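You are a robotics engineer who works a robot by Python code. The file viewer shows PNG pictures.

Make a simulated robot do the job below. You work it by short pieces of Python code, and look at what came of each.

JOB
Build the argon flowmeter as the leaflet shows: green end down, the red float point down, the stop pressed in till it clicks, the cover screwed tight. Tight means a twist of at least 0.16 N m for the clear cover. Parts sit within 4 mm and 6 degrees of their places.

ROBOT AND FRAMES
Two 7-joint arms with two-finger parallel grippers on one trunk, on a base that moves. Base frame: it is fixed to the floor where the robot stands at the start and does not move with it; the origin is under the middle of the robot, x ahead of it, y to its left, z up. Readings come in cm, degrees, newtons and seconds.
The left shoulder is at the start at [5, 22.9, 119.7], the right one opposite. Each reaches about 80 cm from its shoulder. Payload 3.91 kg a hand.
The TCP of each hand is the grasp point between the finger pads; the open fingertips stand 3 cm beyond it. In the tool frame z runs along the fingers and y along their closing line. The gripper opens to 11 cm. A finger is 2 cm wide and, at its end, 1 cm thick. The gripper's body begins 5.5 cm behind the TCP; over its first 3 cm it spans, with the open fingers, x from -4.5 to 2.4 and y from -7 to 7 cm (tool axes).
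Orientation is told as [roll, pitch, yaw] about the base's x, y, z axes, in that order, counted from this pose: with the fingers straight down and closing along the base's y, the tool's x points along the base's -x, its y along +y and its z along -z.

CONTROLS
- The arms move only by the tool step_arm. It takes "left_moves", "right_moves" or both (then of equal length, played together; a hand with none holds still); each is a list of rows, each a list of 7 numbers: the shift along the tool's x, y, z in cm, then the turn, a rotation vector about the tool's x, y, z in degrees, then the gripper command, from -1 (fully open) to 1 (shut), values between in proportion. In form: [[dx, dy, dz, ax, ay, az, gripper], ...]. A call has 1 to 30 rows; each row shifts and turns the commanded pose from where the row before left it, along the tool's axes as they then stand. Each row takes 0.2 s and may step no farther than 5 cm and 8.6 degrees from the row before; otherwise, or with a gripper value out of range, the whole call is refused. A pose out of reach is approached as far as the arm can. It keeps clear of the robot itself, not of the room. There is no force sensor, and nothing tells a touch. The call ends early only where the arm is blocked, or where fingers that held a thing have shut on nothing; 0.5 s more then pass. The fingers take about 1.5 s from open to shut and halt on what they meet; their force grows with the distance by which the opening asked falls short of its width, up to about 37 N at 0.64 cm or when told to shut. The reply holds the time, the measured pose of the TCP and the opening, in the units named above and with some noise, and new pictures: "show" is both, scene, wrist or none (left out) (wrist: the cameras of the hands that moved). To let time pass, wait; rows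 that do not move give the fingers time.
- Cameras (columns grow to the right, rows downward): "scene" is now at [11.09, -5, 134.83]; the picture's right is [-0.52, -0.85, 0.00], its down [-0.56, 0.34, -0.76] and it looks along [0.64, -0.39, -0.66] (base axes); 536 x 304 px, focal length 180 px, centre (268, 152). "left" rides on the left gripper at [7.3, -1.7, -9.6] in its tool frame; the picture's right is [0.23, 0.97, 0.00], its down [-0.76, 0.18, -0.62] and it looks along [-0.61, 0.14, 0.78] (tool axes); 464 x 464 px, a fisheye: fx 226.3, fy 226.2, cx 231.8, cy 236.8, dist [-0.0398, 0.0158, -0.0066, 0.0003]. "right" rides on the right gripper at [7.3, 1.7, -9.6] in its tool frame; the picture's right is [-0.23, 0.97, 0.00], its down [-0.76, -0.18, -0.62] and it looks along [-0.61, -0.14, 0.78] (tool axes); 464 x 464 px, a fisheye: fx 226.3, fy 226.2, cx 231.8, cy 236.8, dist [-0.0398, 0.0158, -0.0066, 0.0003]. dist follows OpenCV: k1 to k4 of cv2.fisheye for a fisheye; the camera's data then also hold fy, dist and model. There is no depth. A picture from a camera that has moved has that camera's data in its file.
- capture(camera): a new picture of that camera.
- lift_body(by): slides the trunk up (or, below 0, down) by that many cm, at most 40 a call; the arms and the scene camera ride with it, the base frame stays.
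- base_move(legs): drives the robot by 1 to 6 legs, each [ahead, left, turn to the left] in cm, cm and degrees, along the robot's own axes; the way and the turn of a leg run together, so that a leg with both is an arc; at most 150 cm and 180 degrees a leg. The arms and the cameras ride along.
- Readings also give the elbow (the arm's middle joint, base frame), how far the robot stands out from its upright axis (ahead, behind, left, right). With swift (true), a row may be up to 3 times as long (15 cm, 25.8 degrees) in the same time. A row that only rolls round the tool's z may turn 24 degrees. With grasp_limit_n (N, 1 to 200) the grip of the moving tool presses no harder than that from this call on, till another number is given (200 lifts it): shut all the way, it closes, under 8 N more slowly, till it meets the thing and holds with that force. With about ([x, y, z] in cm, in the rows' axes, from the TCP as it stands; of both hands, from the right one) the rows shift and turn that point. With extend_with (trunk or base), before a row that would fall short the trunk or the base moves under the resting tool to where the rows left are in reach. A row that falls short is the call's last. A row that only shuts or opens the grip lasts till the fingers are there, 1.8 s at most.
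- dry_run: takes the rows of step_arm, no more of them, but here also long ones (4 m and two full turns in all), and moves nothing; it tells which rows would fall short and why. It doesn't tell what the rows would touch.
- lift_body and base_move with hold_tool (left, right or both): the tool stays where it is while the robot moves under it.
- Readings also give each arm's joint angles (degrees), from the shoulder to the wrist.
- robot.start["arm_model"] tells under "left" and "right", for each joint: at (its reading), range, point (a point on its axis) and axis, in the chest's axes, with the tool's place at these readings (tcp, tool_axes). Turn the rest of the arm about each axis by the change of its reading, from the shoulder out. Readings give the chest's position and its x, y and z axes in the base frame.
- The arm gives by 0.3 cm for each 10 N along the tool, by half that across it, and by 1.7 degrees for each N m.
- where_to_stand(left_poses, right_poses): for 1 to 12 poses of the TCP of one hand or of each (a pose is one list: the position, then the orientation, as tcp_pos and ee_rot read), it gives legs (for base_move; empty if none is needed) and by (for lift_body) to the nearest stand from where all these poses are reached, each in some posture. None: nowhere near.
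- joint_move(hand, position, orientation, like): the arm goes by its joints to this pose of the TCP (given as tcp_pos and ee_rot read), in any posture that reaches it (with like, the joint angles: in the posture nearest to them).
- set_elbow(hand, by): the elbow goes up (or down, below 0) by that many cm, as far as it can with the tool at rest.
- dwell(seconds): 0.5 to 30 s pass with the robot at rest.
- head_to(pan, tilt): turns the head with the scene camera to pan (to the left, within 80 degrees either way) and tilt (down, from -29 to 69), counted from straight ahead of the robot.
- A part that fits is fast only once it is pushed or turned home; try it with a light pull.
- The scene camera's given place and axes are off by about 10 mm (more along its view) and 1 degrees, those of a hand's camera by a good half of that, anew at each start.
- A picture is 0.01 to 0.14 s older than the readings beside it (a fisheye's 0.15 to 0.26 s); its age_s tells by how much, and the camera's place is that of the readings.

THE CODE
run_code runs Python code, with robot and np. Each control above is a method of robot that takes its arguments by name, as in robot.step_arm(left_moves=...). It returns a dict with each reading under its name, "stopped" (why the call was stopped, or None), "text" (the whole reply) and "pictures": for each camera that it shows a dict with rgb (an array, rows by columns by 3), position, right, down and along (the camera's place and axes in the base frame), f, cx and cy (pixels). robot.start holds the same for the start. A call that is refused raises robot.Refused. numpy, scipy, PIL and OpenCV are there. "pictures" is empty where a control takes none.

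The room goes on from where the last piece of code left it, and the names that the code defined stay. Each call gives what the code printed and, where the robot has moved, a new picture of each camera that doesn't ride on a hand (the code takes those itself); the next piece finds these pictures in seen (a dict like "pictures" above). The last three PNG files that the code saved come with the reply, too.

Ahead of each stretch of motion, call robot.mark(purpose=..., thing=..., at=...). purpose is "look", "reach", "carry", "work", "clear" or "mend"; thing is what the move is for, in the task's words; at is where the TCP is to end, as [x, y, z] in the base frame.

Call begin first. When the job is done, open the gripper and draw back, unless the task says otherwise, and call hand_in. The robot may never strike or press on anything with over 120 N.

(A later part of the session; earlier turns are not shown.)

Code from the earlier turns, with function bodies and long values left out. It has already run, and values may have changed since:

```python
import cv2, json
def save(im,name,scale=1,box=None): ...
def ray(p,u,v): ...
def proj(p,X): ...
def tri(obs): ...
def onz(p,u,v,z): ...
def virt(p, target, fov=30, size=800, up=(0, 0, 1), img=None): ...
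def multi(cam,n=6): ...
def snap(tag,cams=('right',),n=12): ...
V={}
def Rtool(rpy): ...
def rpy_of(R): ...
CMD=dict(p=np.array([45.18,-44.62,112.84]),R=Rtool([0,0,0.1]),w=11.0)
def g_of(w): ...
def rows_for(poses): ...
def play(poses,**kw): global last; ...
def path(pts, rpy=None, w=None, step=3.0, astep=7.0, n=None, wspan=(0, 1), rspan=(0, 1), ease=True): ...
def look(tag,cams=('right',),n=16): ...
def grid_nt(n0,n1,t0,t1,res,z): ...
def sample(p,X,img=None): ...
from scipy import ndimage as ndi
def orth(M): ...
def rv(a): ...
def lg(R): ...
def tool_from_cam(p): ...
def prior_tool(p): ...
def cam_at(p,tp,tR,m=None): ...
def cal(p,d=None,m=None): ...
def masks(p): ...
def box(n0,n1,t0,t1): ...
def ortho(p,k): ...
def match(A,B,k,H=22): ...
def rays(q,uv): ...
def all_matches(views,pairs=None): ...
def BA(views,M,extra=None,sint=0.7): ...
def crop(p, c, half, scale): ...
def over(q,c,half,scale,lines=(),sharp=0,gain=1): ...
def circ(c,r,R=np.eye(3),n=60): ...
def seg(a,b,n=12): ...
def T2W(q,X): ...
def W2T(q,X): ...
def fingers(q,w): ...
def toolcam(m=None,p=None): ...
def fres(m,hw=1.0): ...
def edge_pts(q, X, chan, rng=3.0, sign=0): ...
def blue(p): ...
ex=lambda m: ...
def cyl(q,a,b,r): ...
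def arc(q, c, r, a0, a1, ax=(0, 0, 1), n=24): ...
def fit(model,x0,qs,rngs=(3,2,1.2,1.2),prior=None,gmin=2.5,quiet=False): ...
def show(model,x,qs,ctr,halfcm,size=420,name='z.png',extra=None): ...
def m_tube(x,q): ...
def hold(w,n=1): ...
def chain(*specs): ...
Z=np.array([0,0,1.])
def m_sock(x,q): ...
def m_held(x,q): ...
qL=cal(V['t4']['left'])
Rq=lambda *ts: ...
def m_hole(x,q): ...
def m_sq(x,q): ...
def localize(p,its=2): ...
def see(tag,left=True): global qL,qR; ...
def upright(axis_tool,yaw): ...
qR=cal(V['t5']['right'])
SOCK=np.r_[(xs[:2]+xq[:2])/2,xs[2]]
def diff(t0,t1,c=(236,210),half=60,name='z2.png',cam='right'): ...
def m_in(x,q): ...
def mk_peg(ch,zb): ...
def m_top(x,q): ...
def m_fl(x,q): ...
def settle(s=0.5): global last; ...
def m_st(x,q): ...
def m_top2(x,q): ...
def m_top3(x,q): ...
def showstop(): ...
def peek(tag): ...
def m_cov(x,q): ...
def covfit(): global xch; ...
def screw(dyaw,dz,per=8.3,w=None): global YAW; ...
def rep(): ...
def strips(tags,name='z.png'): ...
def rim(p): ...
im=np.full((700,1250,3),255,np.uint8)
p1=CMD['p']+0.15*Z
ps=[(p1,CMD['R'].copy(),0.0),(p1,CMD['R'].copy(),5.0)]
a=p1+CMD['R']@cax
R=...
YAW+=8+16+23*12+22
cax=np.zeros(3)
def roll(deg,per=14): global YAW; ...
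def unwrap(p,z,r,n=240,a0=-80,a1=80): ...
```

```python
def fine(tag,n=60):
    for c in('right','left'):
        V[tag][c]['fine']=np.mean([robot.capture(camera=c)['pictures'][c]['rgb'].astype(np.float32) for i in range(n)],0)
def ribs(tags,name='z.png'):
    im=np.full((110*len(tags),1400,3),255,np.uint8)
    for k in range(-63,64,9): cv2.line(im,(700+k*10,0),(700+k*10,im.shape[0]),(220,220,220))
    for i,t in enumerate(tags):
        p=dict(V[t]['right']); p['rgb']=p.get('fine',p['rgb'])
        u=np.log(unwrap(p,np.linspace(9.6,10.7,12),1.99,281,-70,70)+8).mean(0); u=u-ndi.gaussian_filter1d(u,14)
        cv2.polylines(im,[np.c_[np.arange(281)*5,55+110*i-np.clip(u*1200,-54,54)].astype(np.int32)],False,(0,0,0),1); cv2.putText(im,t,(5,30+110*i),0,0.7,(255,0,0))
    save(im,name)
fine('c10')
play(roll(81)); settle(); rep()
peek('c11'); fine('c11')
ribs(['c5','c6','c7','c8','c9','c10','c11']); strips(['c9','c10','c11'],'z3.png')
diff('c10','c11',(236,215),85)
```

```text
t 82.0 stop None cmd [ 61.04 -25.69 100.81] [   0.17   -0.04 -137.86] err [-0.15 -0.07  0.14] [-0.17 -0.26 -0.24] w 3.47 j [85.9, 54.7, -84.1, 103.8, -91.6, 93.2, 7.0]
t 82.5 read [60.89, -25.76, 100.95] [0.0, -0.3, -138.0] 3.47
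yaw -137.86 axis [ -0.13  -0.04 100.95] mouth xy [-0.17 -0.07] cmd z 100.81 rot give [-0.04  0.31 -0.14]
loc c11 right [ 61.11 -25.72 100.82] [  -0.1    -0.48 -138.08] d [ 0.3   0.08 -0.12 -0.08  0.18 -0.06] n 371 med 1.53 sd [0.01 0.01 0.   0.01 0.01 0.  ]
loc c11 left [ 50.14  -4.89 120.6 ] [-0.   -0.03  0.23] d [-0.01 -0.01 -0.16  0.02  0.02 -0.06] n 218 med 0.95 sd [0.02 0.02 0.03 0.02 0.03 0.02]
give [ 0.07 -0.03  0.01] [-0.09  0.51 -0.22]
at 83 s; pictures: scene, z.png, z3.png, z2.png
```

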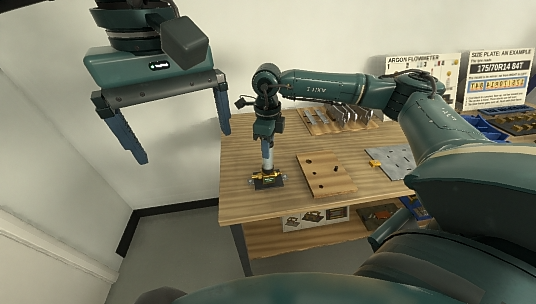

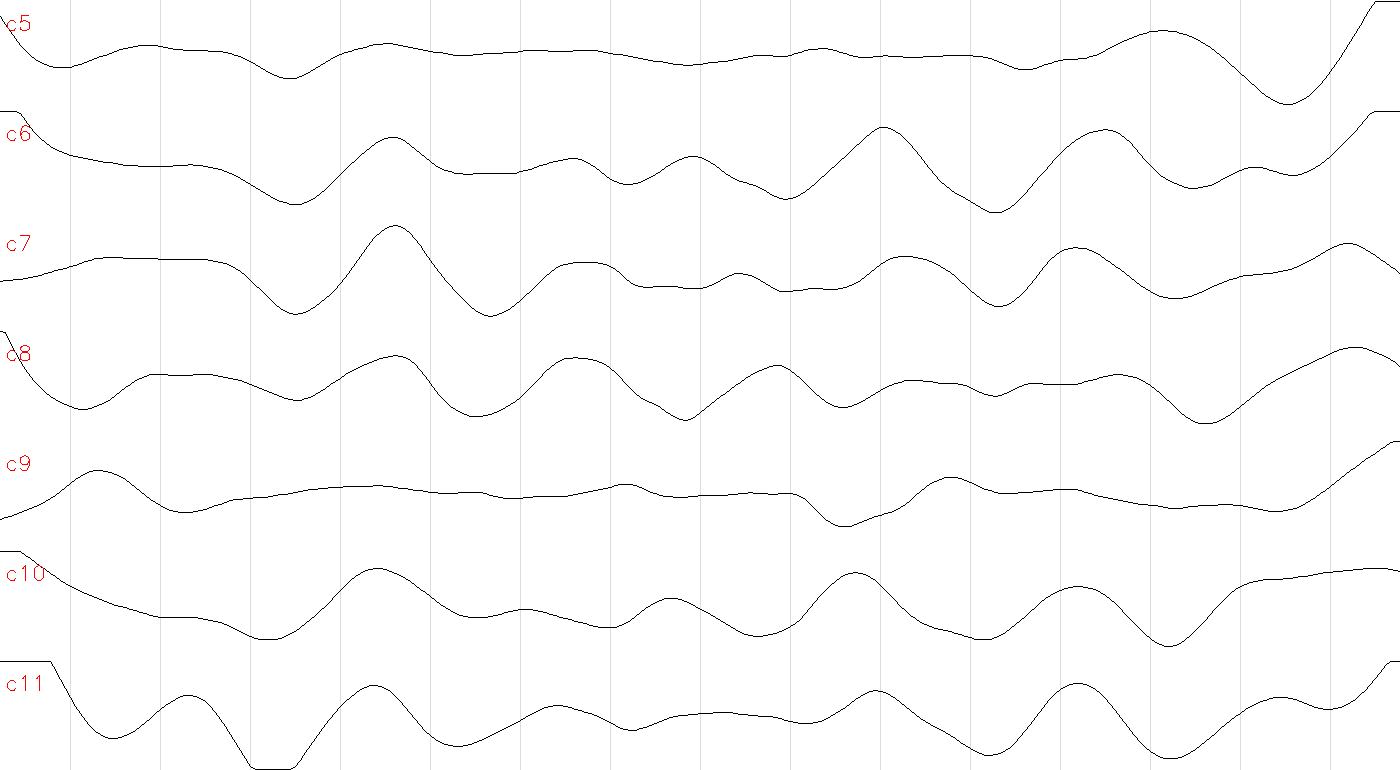

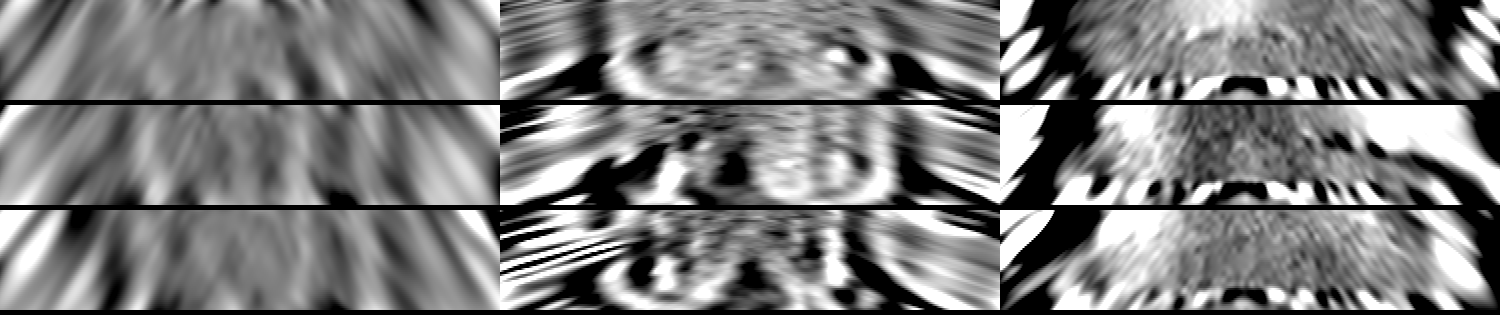

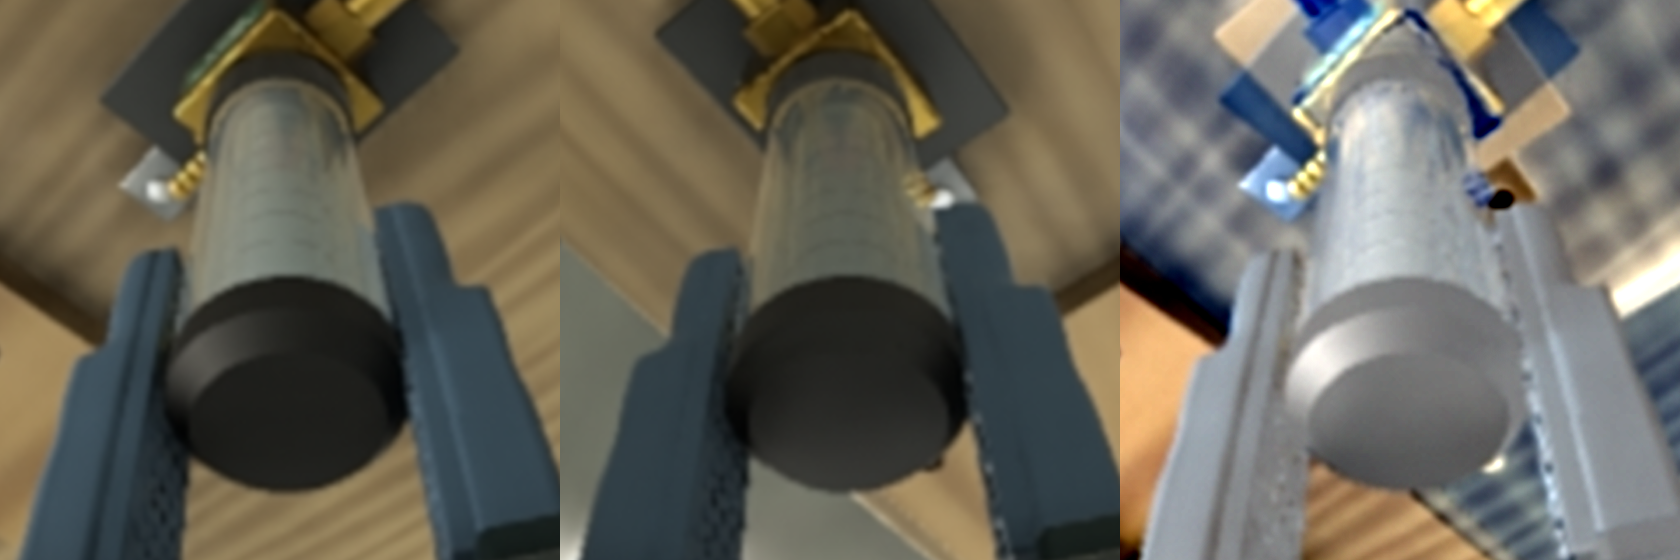

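```python
play(roll(67)); settle(); rep()
peek('c12'); fine('c12')
ribs(['c7','c8','c10','c11','c12']); strips(['c10','c11','c12'],'z3.png')
diff('c11','c12',(236,215),85)
```

```text
t 83.9 stop None cmd [ 61.04 -25.69 100.81] [  0.11   0.14 155.14] err [-0.18  0.01  0.14] [-0.11 -0.24 -0.24] w 3.47 j [86.0, 54.8, -84.3, 103.9, -91.6, 92.9, 74.2]
t 84.4 read [60.87, -25.68, 100.95] [0.0, 0.0, 154.9] 3.47
yaw -204.86 axis [ -0.15   0.04 100.95] mouth xy [-0.15  0.04] cmd z 100.81 rot give [ 0.16  0.09 -0.24]
loc c12 right [ 61.03 -25.77 100.81] [ -0.05  -0.06 154.85] d [ 0.25 -0.1  -0.11  0.03  0.02 -0.01] n 239 med 1.09 sd [0.01 0.01 0.   0.03 0.04 0.01]
loc c12 left [ 50.12  -4.88 120.59] [-0.01 -0.04  0.23] d [-0.01 -0.02 -0.17  0.02  0.01 -0.06] n 211 med 0.93 sd [0.02 0.02 0.03 0.02 0.03 0.02]
give [-0.01 -0.09  0.  ] [ 0.23  0.12 -0.29]
at 84 s; pictures: scene, z.png, z3.png, z2.png
```

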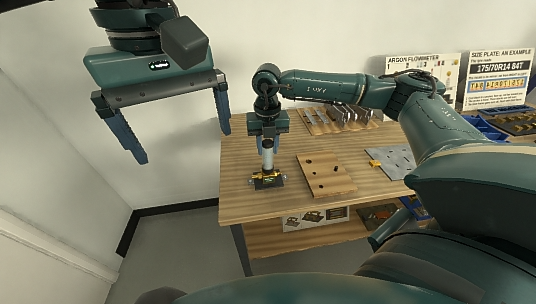

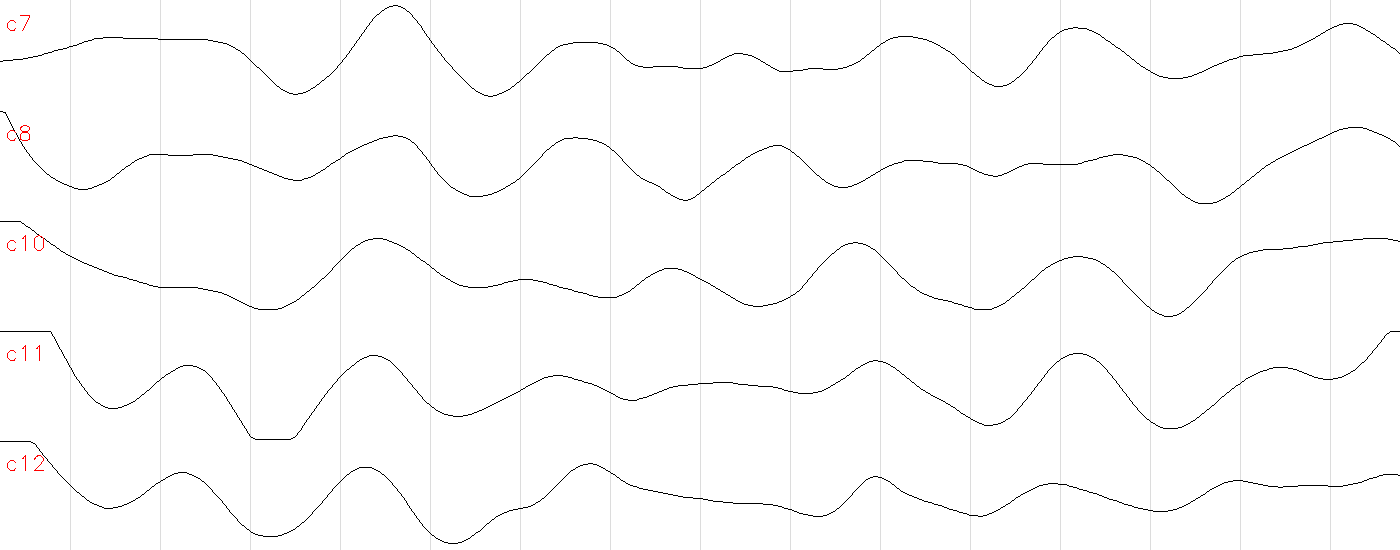

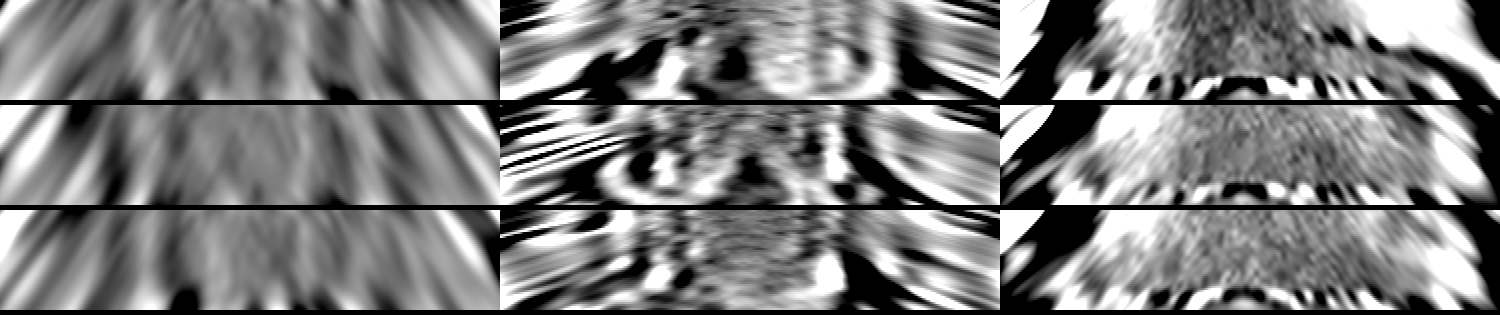

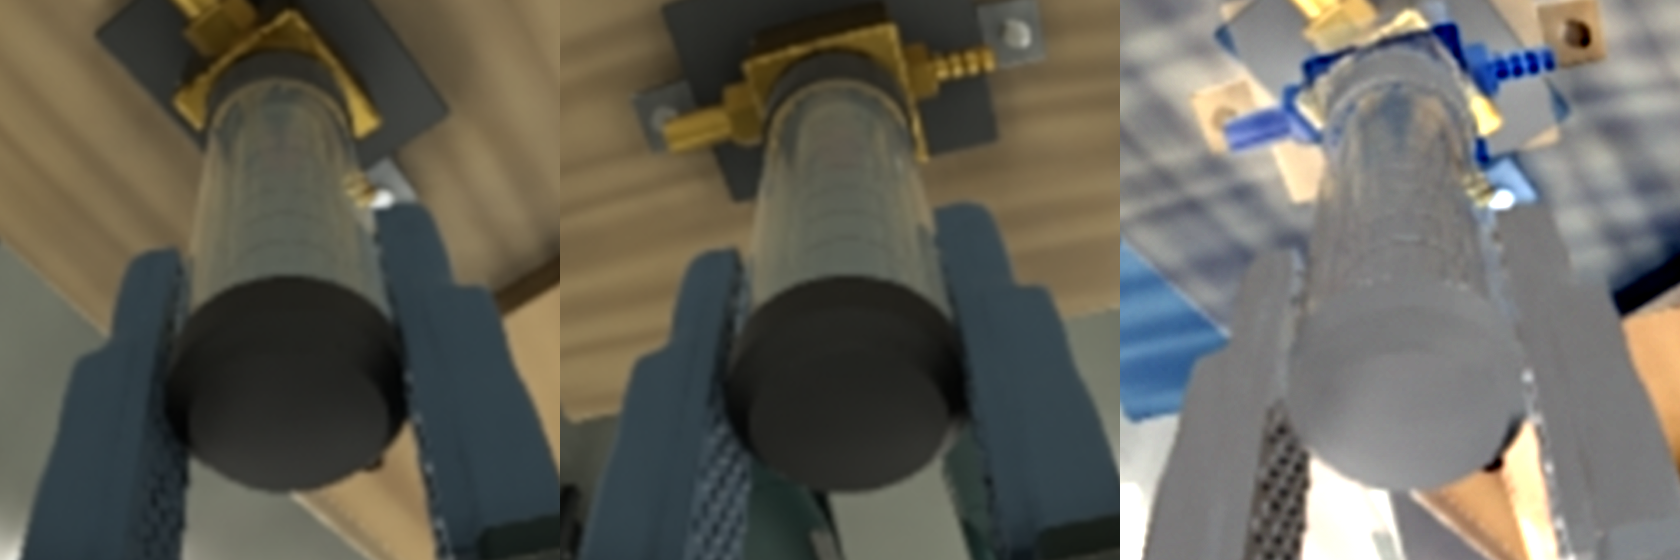

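```python
ps=screw(-8,-0.1); sv=dict(CMD); CMD.update(p=ps[-1][0],R=ps[-1][1]); ps+=roll(80); CMD.update(sv)
play(ps); settle(); rep()
peek('c13'); fine('c13')
ribs(['c7','c8','c10','c11','c12','c13'])
diff('c12','c13',(236,215),85)
diff('c8','c13',proj(qL,SOCK+1*Z),20,'z3.png','left')
```

```text
t 86.2 stop None cmd [ 61.04 -25.69 100.71] [-0.12  0.13 67.14] err [-0.11  0.01  0.12] [ 0.12 -0.13 -0.04] w 3.47 j [84.2, 54.6, -82.2, 103.8, -92.6, 93.8, 162.0]
t 86.7 read [60.93, -25.68, 100.83] [0.0, 0.0, 67.1] 3.47
yaw -292.86 axis [ -0.09   0.04 100.83] mouth xy [-0.09  0.04] cmd z 100.71 rot give [ 0.17  0.06 -0.04]
loc c13 right [ 60.96 -25.77 100.74] [-0.03 -0.05 67.11] d [ 0.01 -0.11 -0.16  0.03 -0.07  0.03] n 308 med 0.97 sd [0.01 0.01 0.   0.02 0.01 0.02]
loc c13 left [ 50.15  -4.86 120.58] [-0.01 -0.02  0.24] d [-0.02 -0.02 -0.17  0.04  0.01 -0.05] n 215 med 0.97 sd [0.02 0.02 0.03 0.02 0.03 0.02]
give [-0.07 -0.08  0.03] [ 0.2   0.02 -0.03]
at 87 s; pictures: scene, z.png, z2.png, z3.png
```

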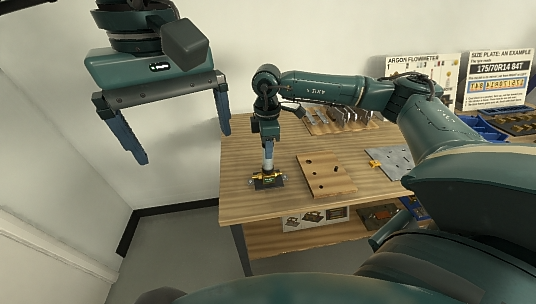

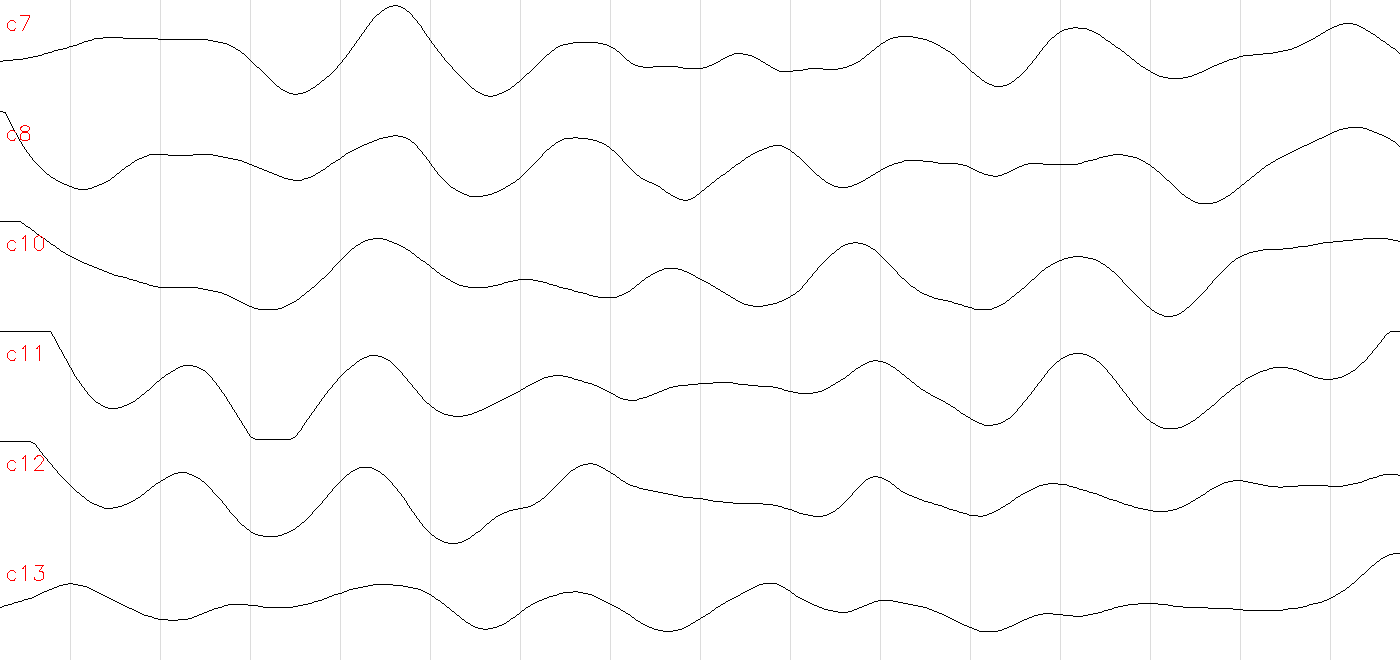

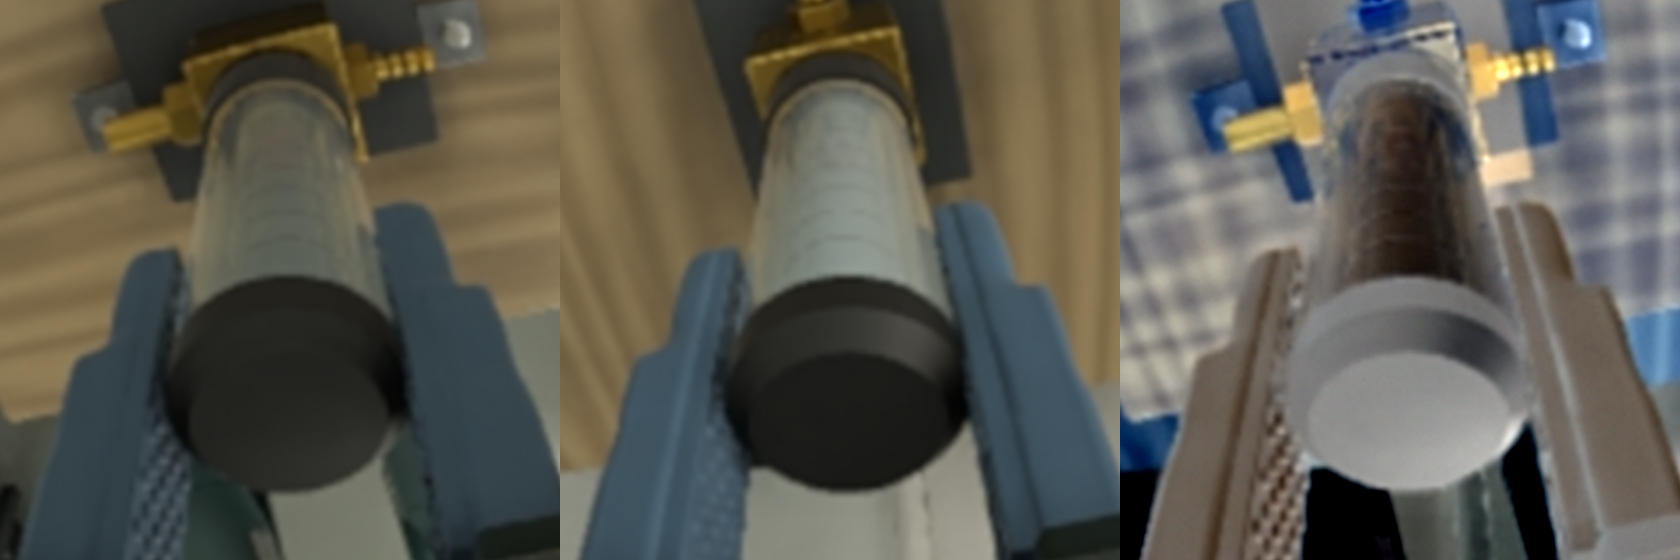

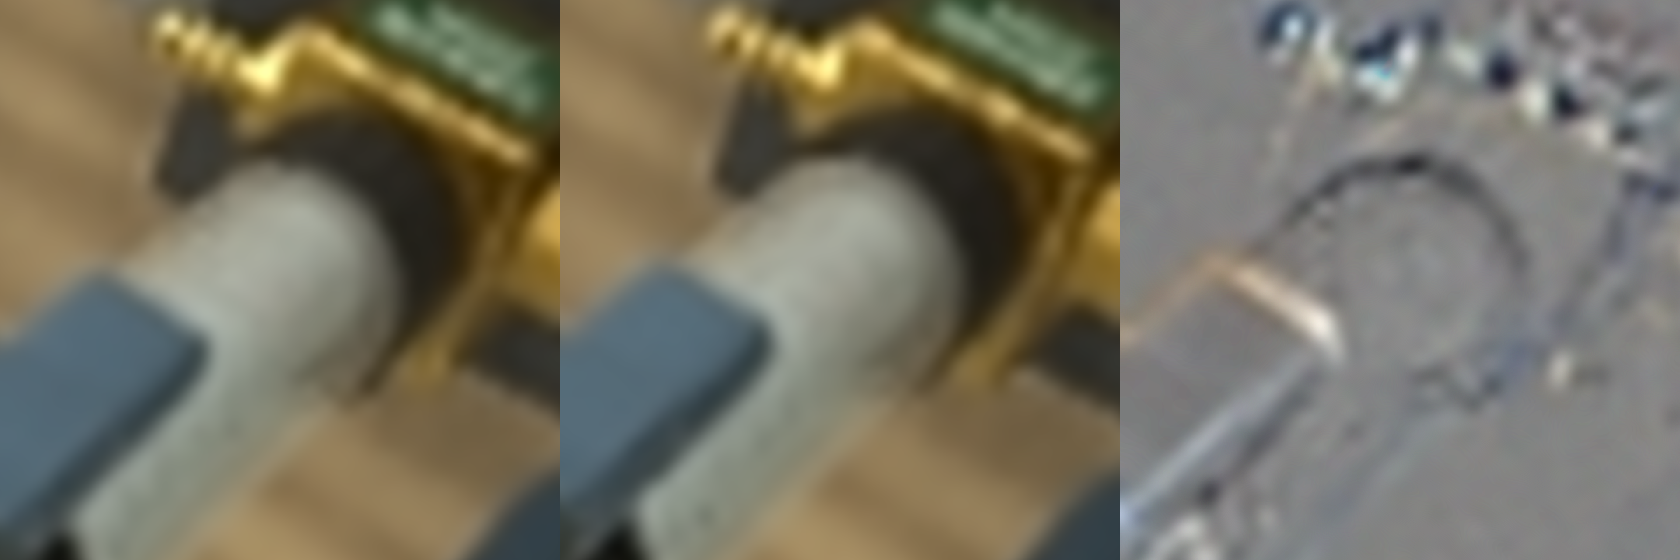

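```python
def rewind(deg):
    global YAW
    n=int(np.ceil(deg/23)); YAW+=deg
    return hold(5.0)+[(CMD['p'].copy(),CMD['R']@rv([0,0,-deg*i/n]),5.0) for i in range(1,n+1)]
robot.mark(purpose='reach',thing='clear cover',at=[61.04,-25.69,100.7])
play(rewind(318)); rep()
robot.mark(purpose='work',thing='clear cover',at=[61.04,-25.69,100.7])
play(hold(0.0,2)+roll(70),grasp_limit_n=20); settle(); rep()
peek('c14'); fine('c14')
ribs(['c6','c10','c11','c12','c13','c14'])
diff('c10','c14',(236,215),85)
```

```text
t 90.4 stop None cmd [ 61.04 -25.69 100.71] [-0.18  0.01 25.14] err [-0.2   0.11  0.36] [-0.02  0.09  0.26] w 5.0 j [86.2, 54.7, -84.4, 103.9, -91.7, 93.2, -156.1]
yaw 25.139999999999986 axis [ -0.18   0.14 101.07] mouth xy [-0.18  0.1 ] cmd z 100.71 rot give [-0.06  0.07  0.26]
t 93.5 stop None cmd [ 61.04 -25.69 100.71] [ -0.07  -0.16 -44.86] err [-0.11  0.01  0.27] [-0.23  0.16 -0.14] w 3.47 j [86.1, 54.5, -84.2, 103.6, -91.6, 93.4, -86.0]
t 94.0 read [60.93, -25.68, 100.98] [-0.3, 0.0, -45.0] 3.47
yaw -44.860000000000014 axis [ -0.09   0.04 100.98] mouth xy [-0.13  0.  ] cmd z 100.71 rot give [-0.05  0.27 -0.14]
loc c14 right [ 60.95 -25.63 100.98] [ -0.3   -0.08 -44.91] d [ 0.01  0.09 -0.04 -0.04 -0.02  0.07] n 507 med 1.26 sd [0.   0.01 0.   0.01 0.01 0.  ]
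loc c14 left [ 50.07  -4.87 120.59] [-0.03 -0.08  0.23] d [-0.01 -0.02 -0.02 -0.05 -0.05 -0.02] n 203 med 0.85 sd [0.02 0.02 0.03 0.02 0.02 0.02]
give [-0.09  0.05  0.27] [-0.1   0.21 -0.05]
at 94 s; pictures: scene, z.png, z2.png
```

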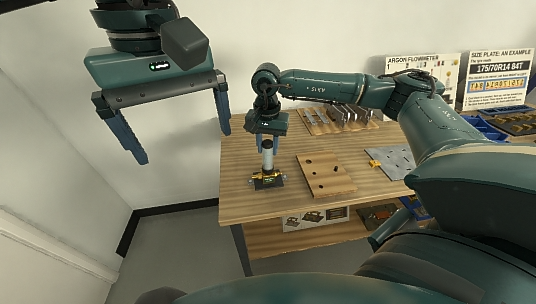

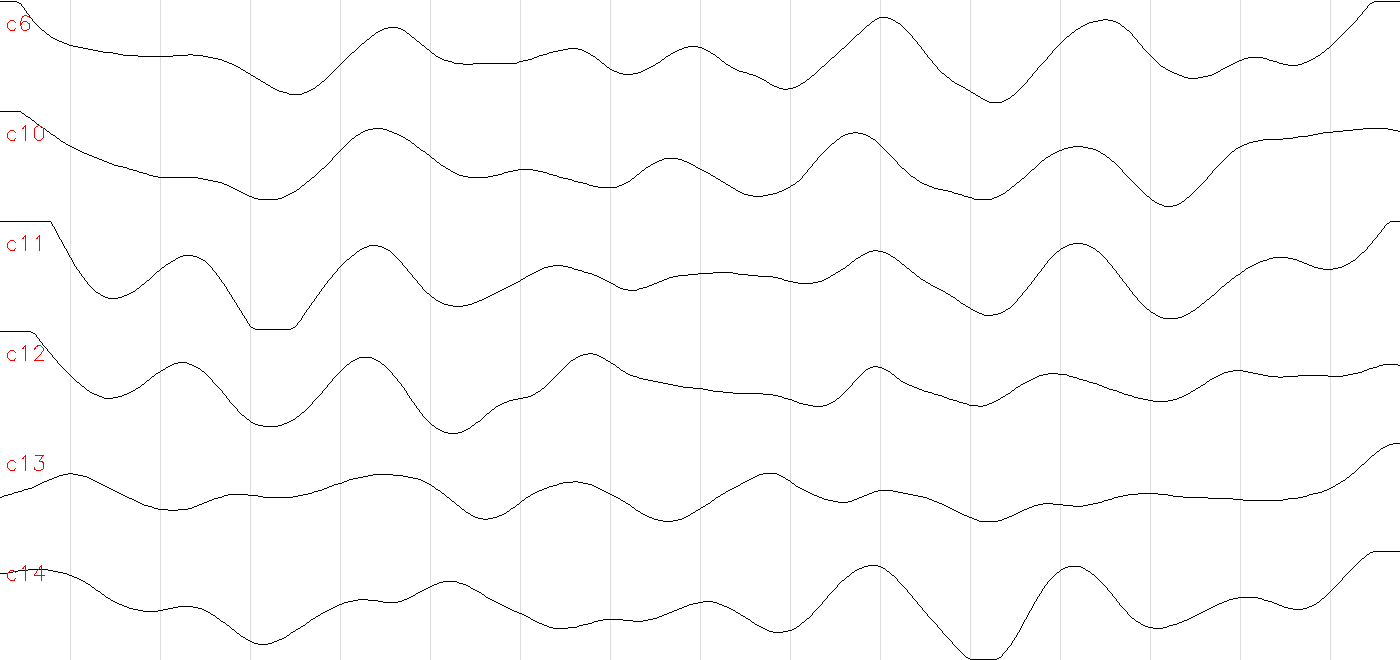

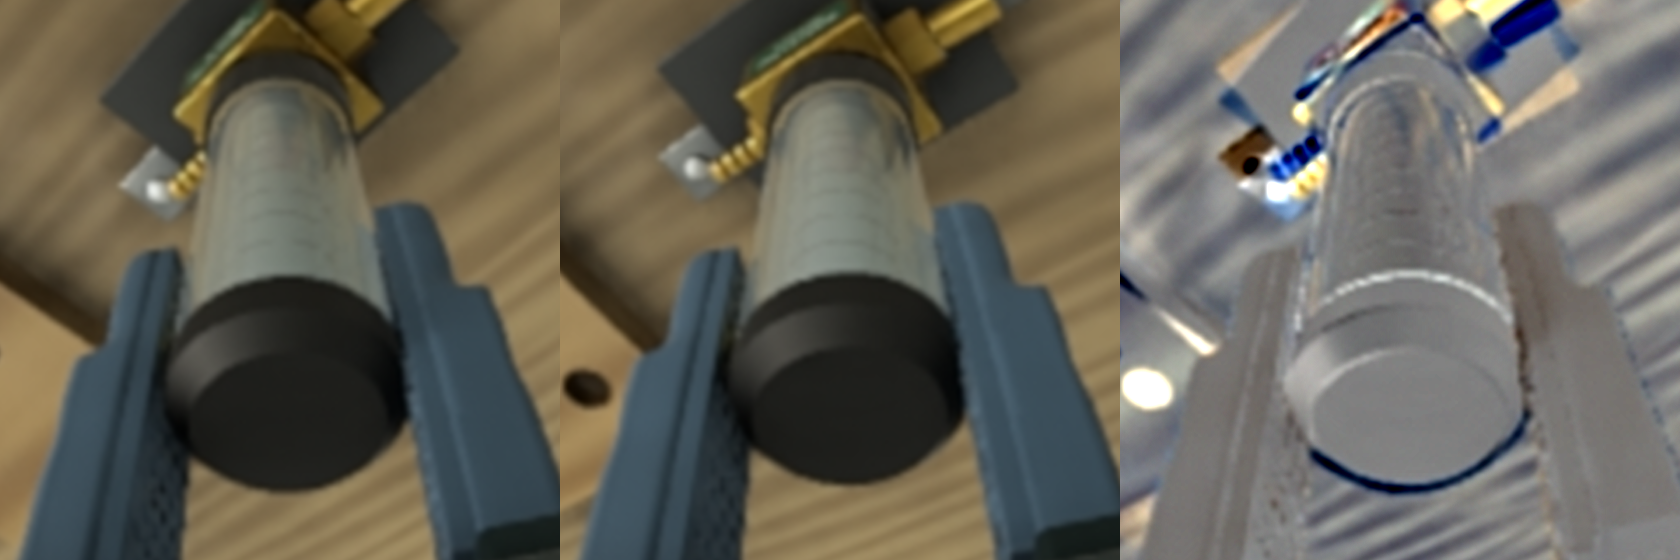

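```python
play(roll(90)); settle(); rep()
peek('c15'); fine('c15')
ribs(['c6','c7','c10','c11','c14','c15'])
diff('c14','c15',(236,215),85)
```

```text
t 95.8 stop None cmd [ 61.04 -25.69 100.71] [   0.16   -0.07 -134.86] err [-0.08  0.02  0.23] [-0.46 -0.33 -0.14] w 3.47 j [85.2, 54.4, -83.1, 103.4, -91.8, 93.8, 3.9]
t 96.3 read [60.96, -25.68, 100.94] [-0.3, -0.4, -134.9] 3.47
yaw -134.86 axis [ -0.06   0.04 100.94] mouth xy [-0.15  0.03] cmd z 100.71 rot give [ 0.1   0.56 -0.05]
loc c15 right [ 61.16 -25.67 100.91] [  -0.23   -0.49 -135.08] d [ 0.26  0.03 -0.07 -0.11  0.05 -0.13] n 338 med 1.23 sd [0.01 0.01 0.   0.01 0.01 0.01]
loc c15 left [ 50.08  -4.86 120.61] [-0.03 -0.06  0.23] d [-0.01 -0.02 -0.01 -0.04 -0.02 -0.03] n 218 med 0.93 sd [0.02 0.02 0.03 0.02 0.02 0.02]
give [0.12 0.01 0.2 ] [-0.01  0.58 -0.22]
at 96 s; pictures: scene, z.png, z2.png
```

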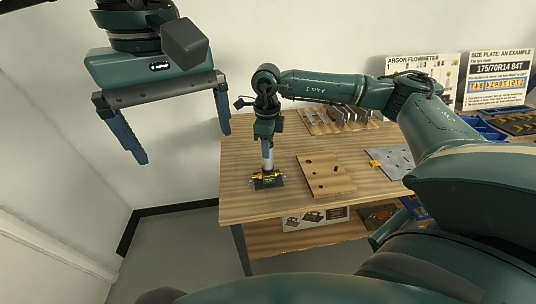

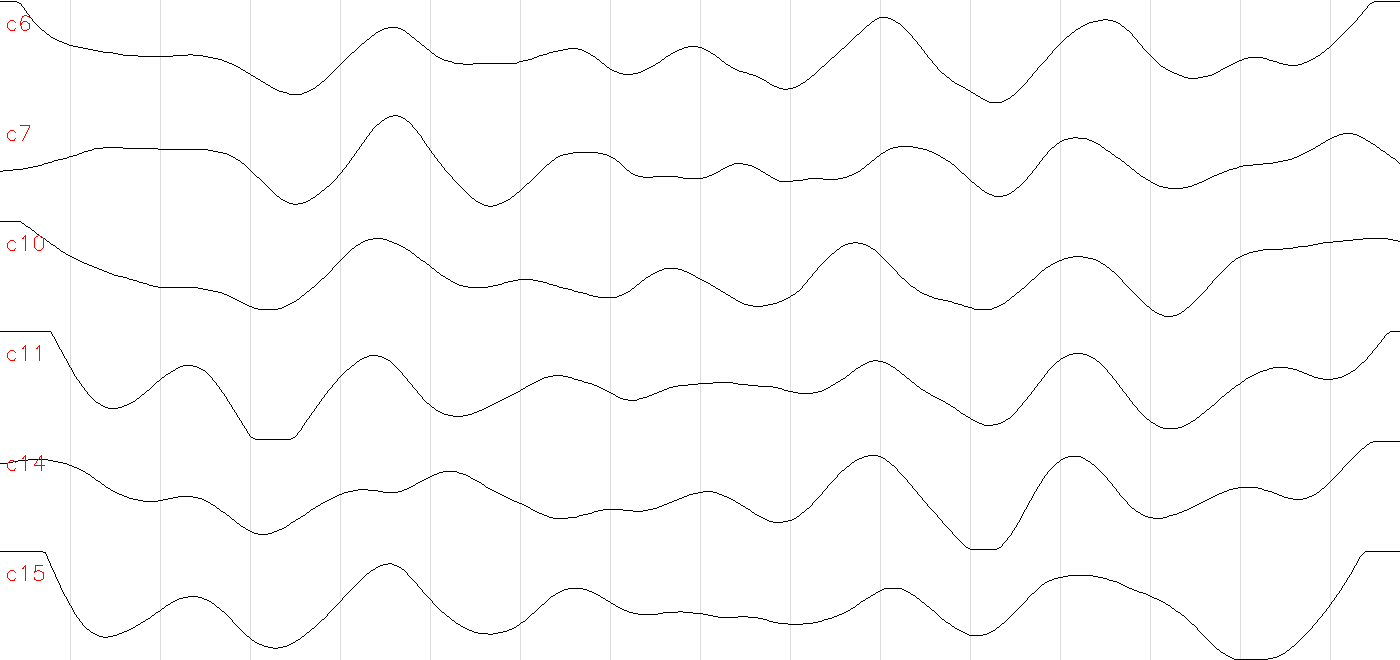

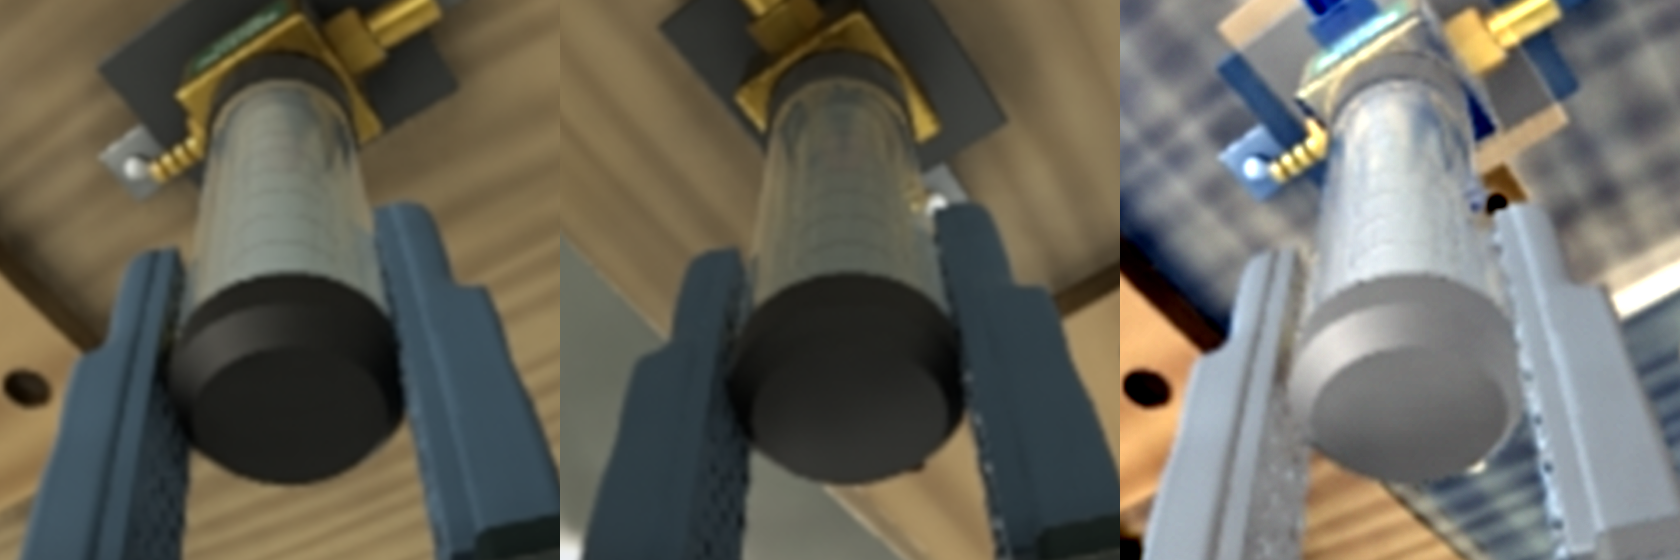

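```python
play(roll(70)); settle(); rep()
peek('c16'); fine('c16')
g=lg(qR['tR']@CMD['R'].T)[2]; tags=['c7','c8','c12','c13','c15','c16']
if g<-0.12:
    play(roll(90)); settle(); rep()
    peek('c17'); fine('c17'); tags.append('c17')
ribs(tags)
diff('c15',tags[-1],(236,215),85)
```

```text
t 97.7 stop None cmd [ 61.04 -25.69 100.71] [  0.12   0.13 155.14] err [-0.17 -0.04  0.3 ] [-0.22 -0.03 -0.34] w 3.47 j [84.4, 54.6, -82.2, 103.7, -92.4, 93.8, 74.0]
t 98.2 read [60.87, -25.73, 101.01] [-0.1, 0.1, 154.8] 3.47
yaw -204.86 axis [ -0.15  -0.01 101.01] mouth xy [-0.12  0.  ] cmd z 100.71 rot give [ 0.22 -0.07 -0.34]
loc c16 right [ 61.12 -25.81 100.91] [ -0.1    0.02 154.84] d [ 0.3  -0.16 -0.1   0.02  0.08  0.06] n 246 med 1.11 sd [0.01 0.01 0.   0.03 0.04 0.01]
loc c16 left [ 50.06  -4.88 120.59] [-0.03 -0.08  0.23] d [-0.02 -0.03 -0.02 -0.04 -0.05 -0.02] n 211 med 0.90 sd [0.02 0.02 0.03 0.02 0.03 0.02]
give [ 0.09 -0.12  0.2 ] [ 0.25  0.   -0.3 ]
t 100.0 stop None cmd [ 61.04 -25.69 100.71] [-0.13  0.12 65.14] err [-0.21 -0.06  0.26] [ 0.03  0.08 -0.24] w 3.47 j [85.7, 54.6, -83.3, 103.8, -91.8, 93.8, 164.2]
t 100.5 read [60.84, -25.75, 100.97] [-0.1, 0.2, 65.0] 3.47
yaw -294.86 axis [ -0.18  -0.03 100.97] mouth xy [-0.18 -0.07] cmd z 100.71 rot give [-0.06  0.06 -0.14]
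loc c17 right [ 60.93 -25.84 100.83] [-0.09  0.1  64.91] d [ 0.04 -0.13 -0.16  0.02 -0.03 -0.01] n 315 med 1.10 sd [0.01 0.01 0.01 0.02 0.01 0.02]
loc c17 left [ 50.09  -4.88 120.59] [-0.02 -0.07  0.22] d [-0.02 -0.02 -0.02 -0.04 -0.06 -0.02] n 215 med 0.89 sd [0.02 0.02 0.03 0.02 0.02 0.02]
give [-0.1  -0.15  0.12] [ 0.04  0.02 -0.23]
at 101 s; pictures: scene, z.png, z2.png
```

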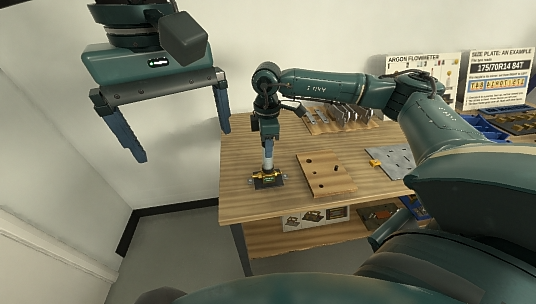

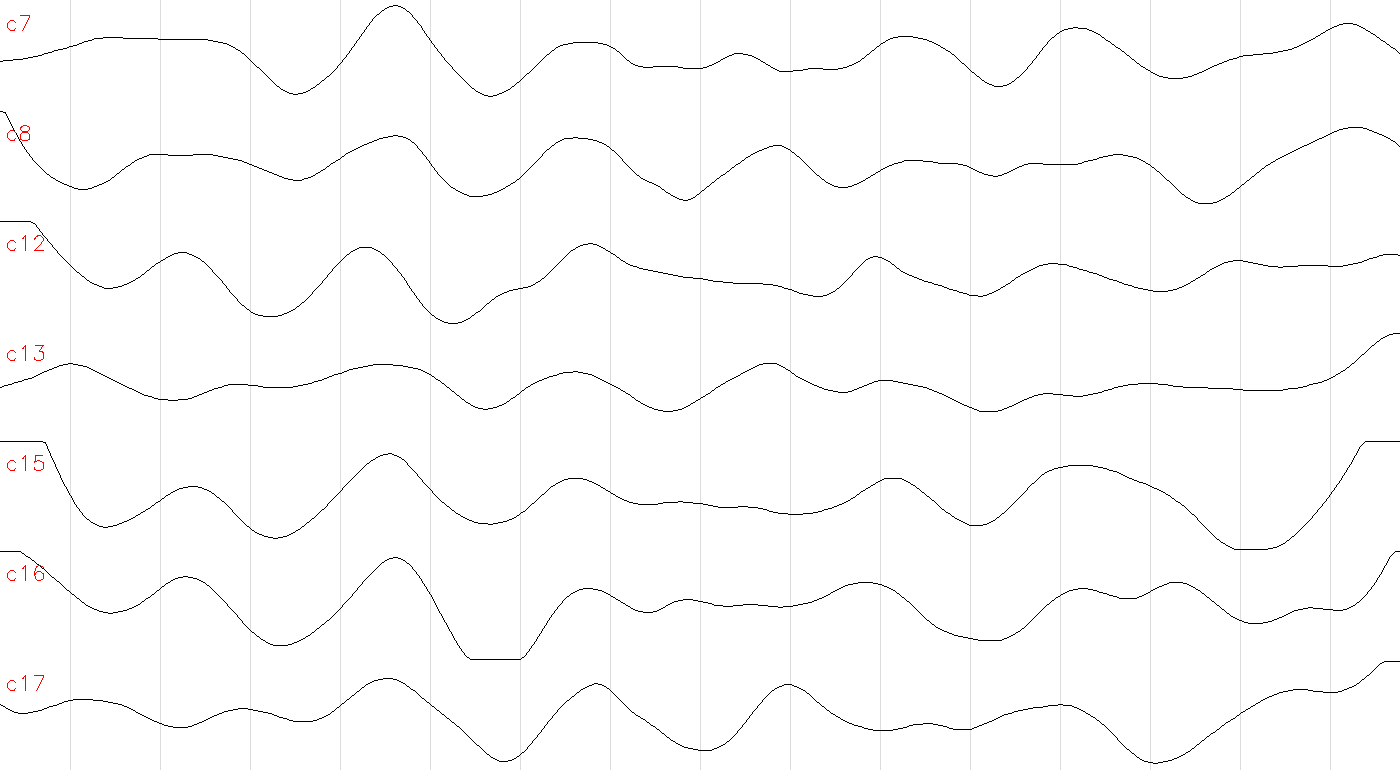

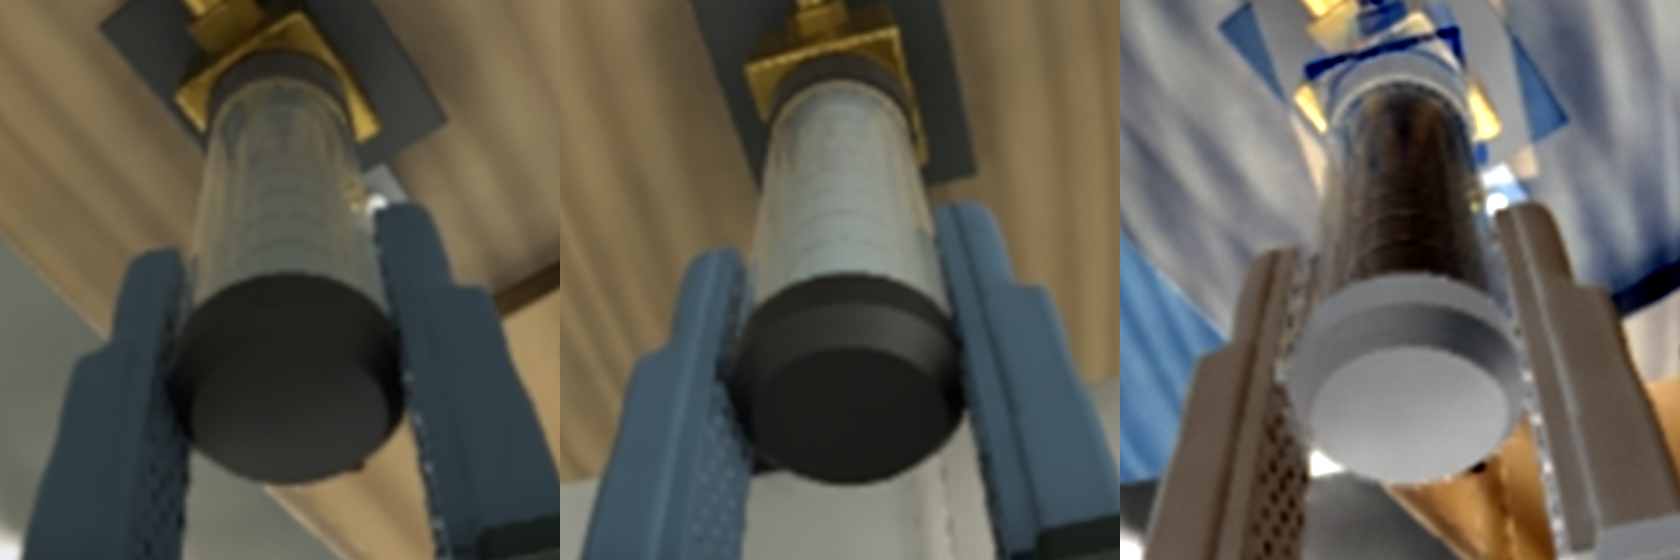

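```python
robot.mark(purpose='reach',thing='clear cover',at=[61.04,-25.69,100.7])
play(rewind(320)); rep()
robot.mark(purpose='work',thing='clear cover',at=[61.04,-25.69,100.7])
play(hold(0.0,2)+roll(70),grasp_limit_n=20); settle(); rep()
peek('c18'); fine('c18')
ribs(['c6','c10','c14','c17','c18'])
diff('c14','c18',(236,215),85)
```

```text
t 104.3 stop None cmd [ 61.04 -25.69 100.71] [-0.18  0.01 25.14] err [-0.11 -0.03  0.27] [-0.12 -0.11  0.06] w 4.96 j [87.0, 54.8, -85.8, 103.9, -91.5, 92.1, -156.1]
yaw 25.139999999999986 axis [ -0.09   0.   100.98] mouth xy [-0.05 -0.04] cmd z 100.71 rot give [-0.06 -0.16  0.06]
t 106.8 stop None cmd [ 61.04 -25.69 100.71] [ -0.07  -0.16 -44.86] err [-0.09 -0.    0.26] [-0.13  0.06 -0.14] w 3.49 j [85.3, 54.4, -83.5, 103.6, -92.1, 93.4, -85.9]
t 107.3 read [60.95, -25.69, 100.97] [-0.2, -0.1, -45.0] 3.49
yaw -44.860000000000014 axis [ -0.07   0.03 100.97] mouth xy [-0.08 -0.01] cmd z 100.71 rot give [-0.05  0.13 -0.14]
loc c18 right [ 60.97 -25.63 100.8 ] [ -0.23  -0.16 -45.04] d [ 0.08  0.09 -0.13 -0.1  -0.01  0.01] n 505 med 1.41 sd [0.   0.01 0.   0.01 0.01 0.  ]
loc c18 left [ 50.07  -4.89 120.61] [-0.01 -0.08  0.23] d [-0.01 -0.02 -0.01 -0.04 -0.04 -0.02] n 203 med 0.80 sd [0.02 0.02 0.03 0.02 0.02 0.02]
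give [-0.07  0.05  0.09] [-0.12  0.11 -0.19]
at 107 s; pictures: scene, z.png, z2.png
```

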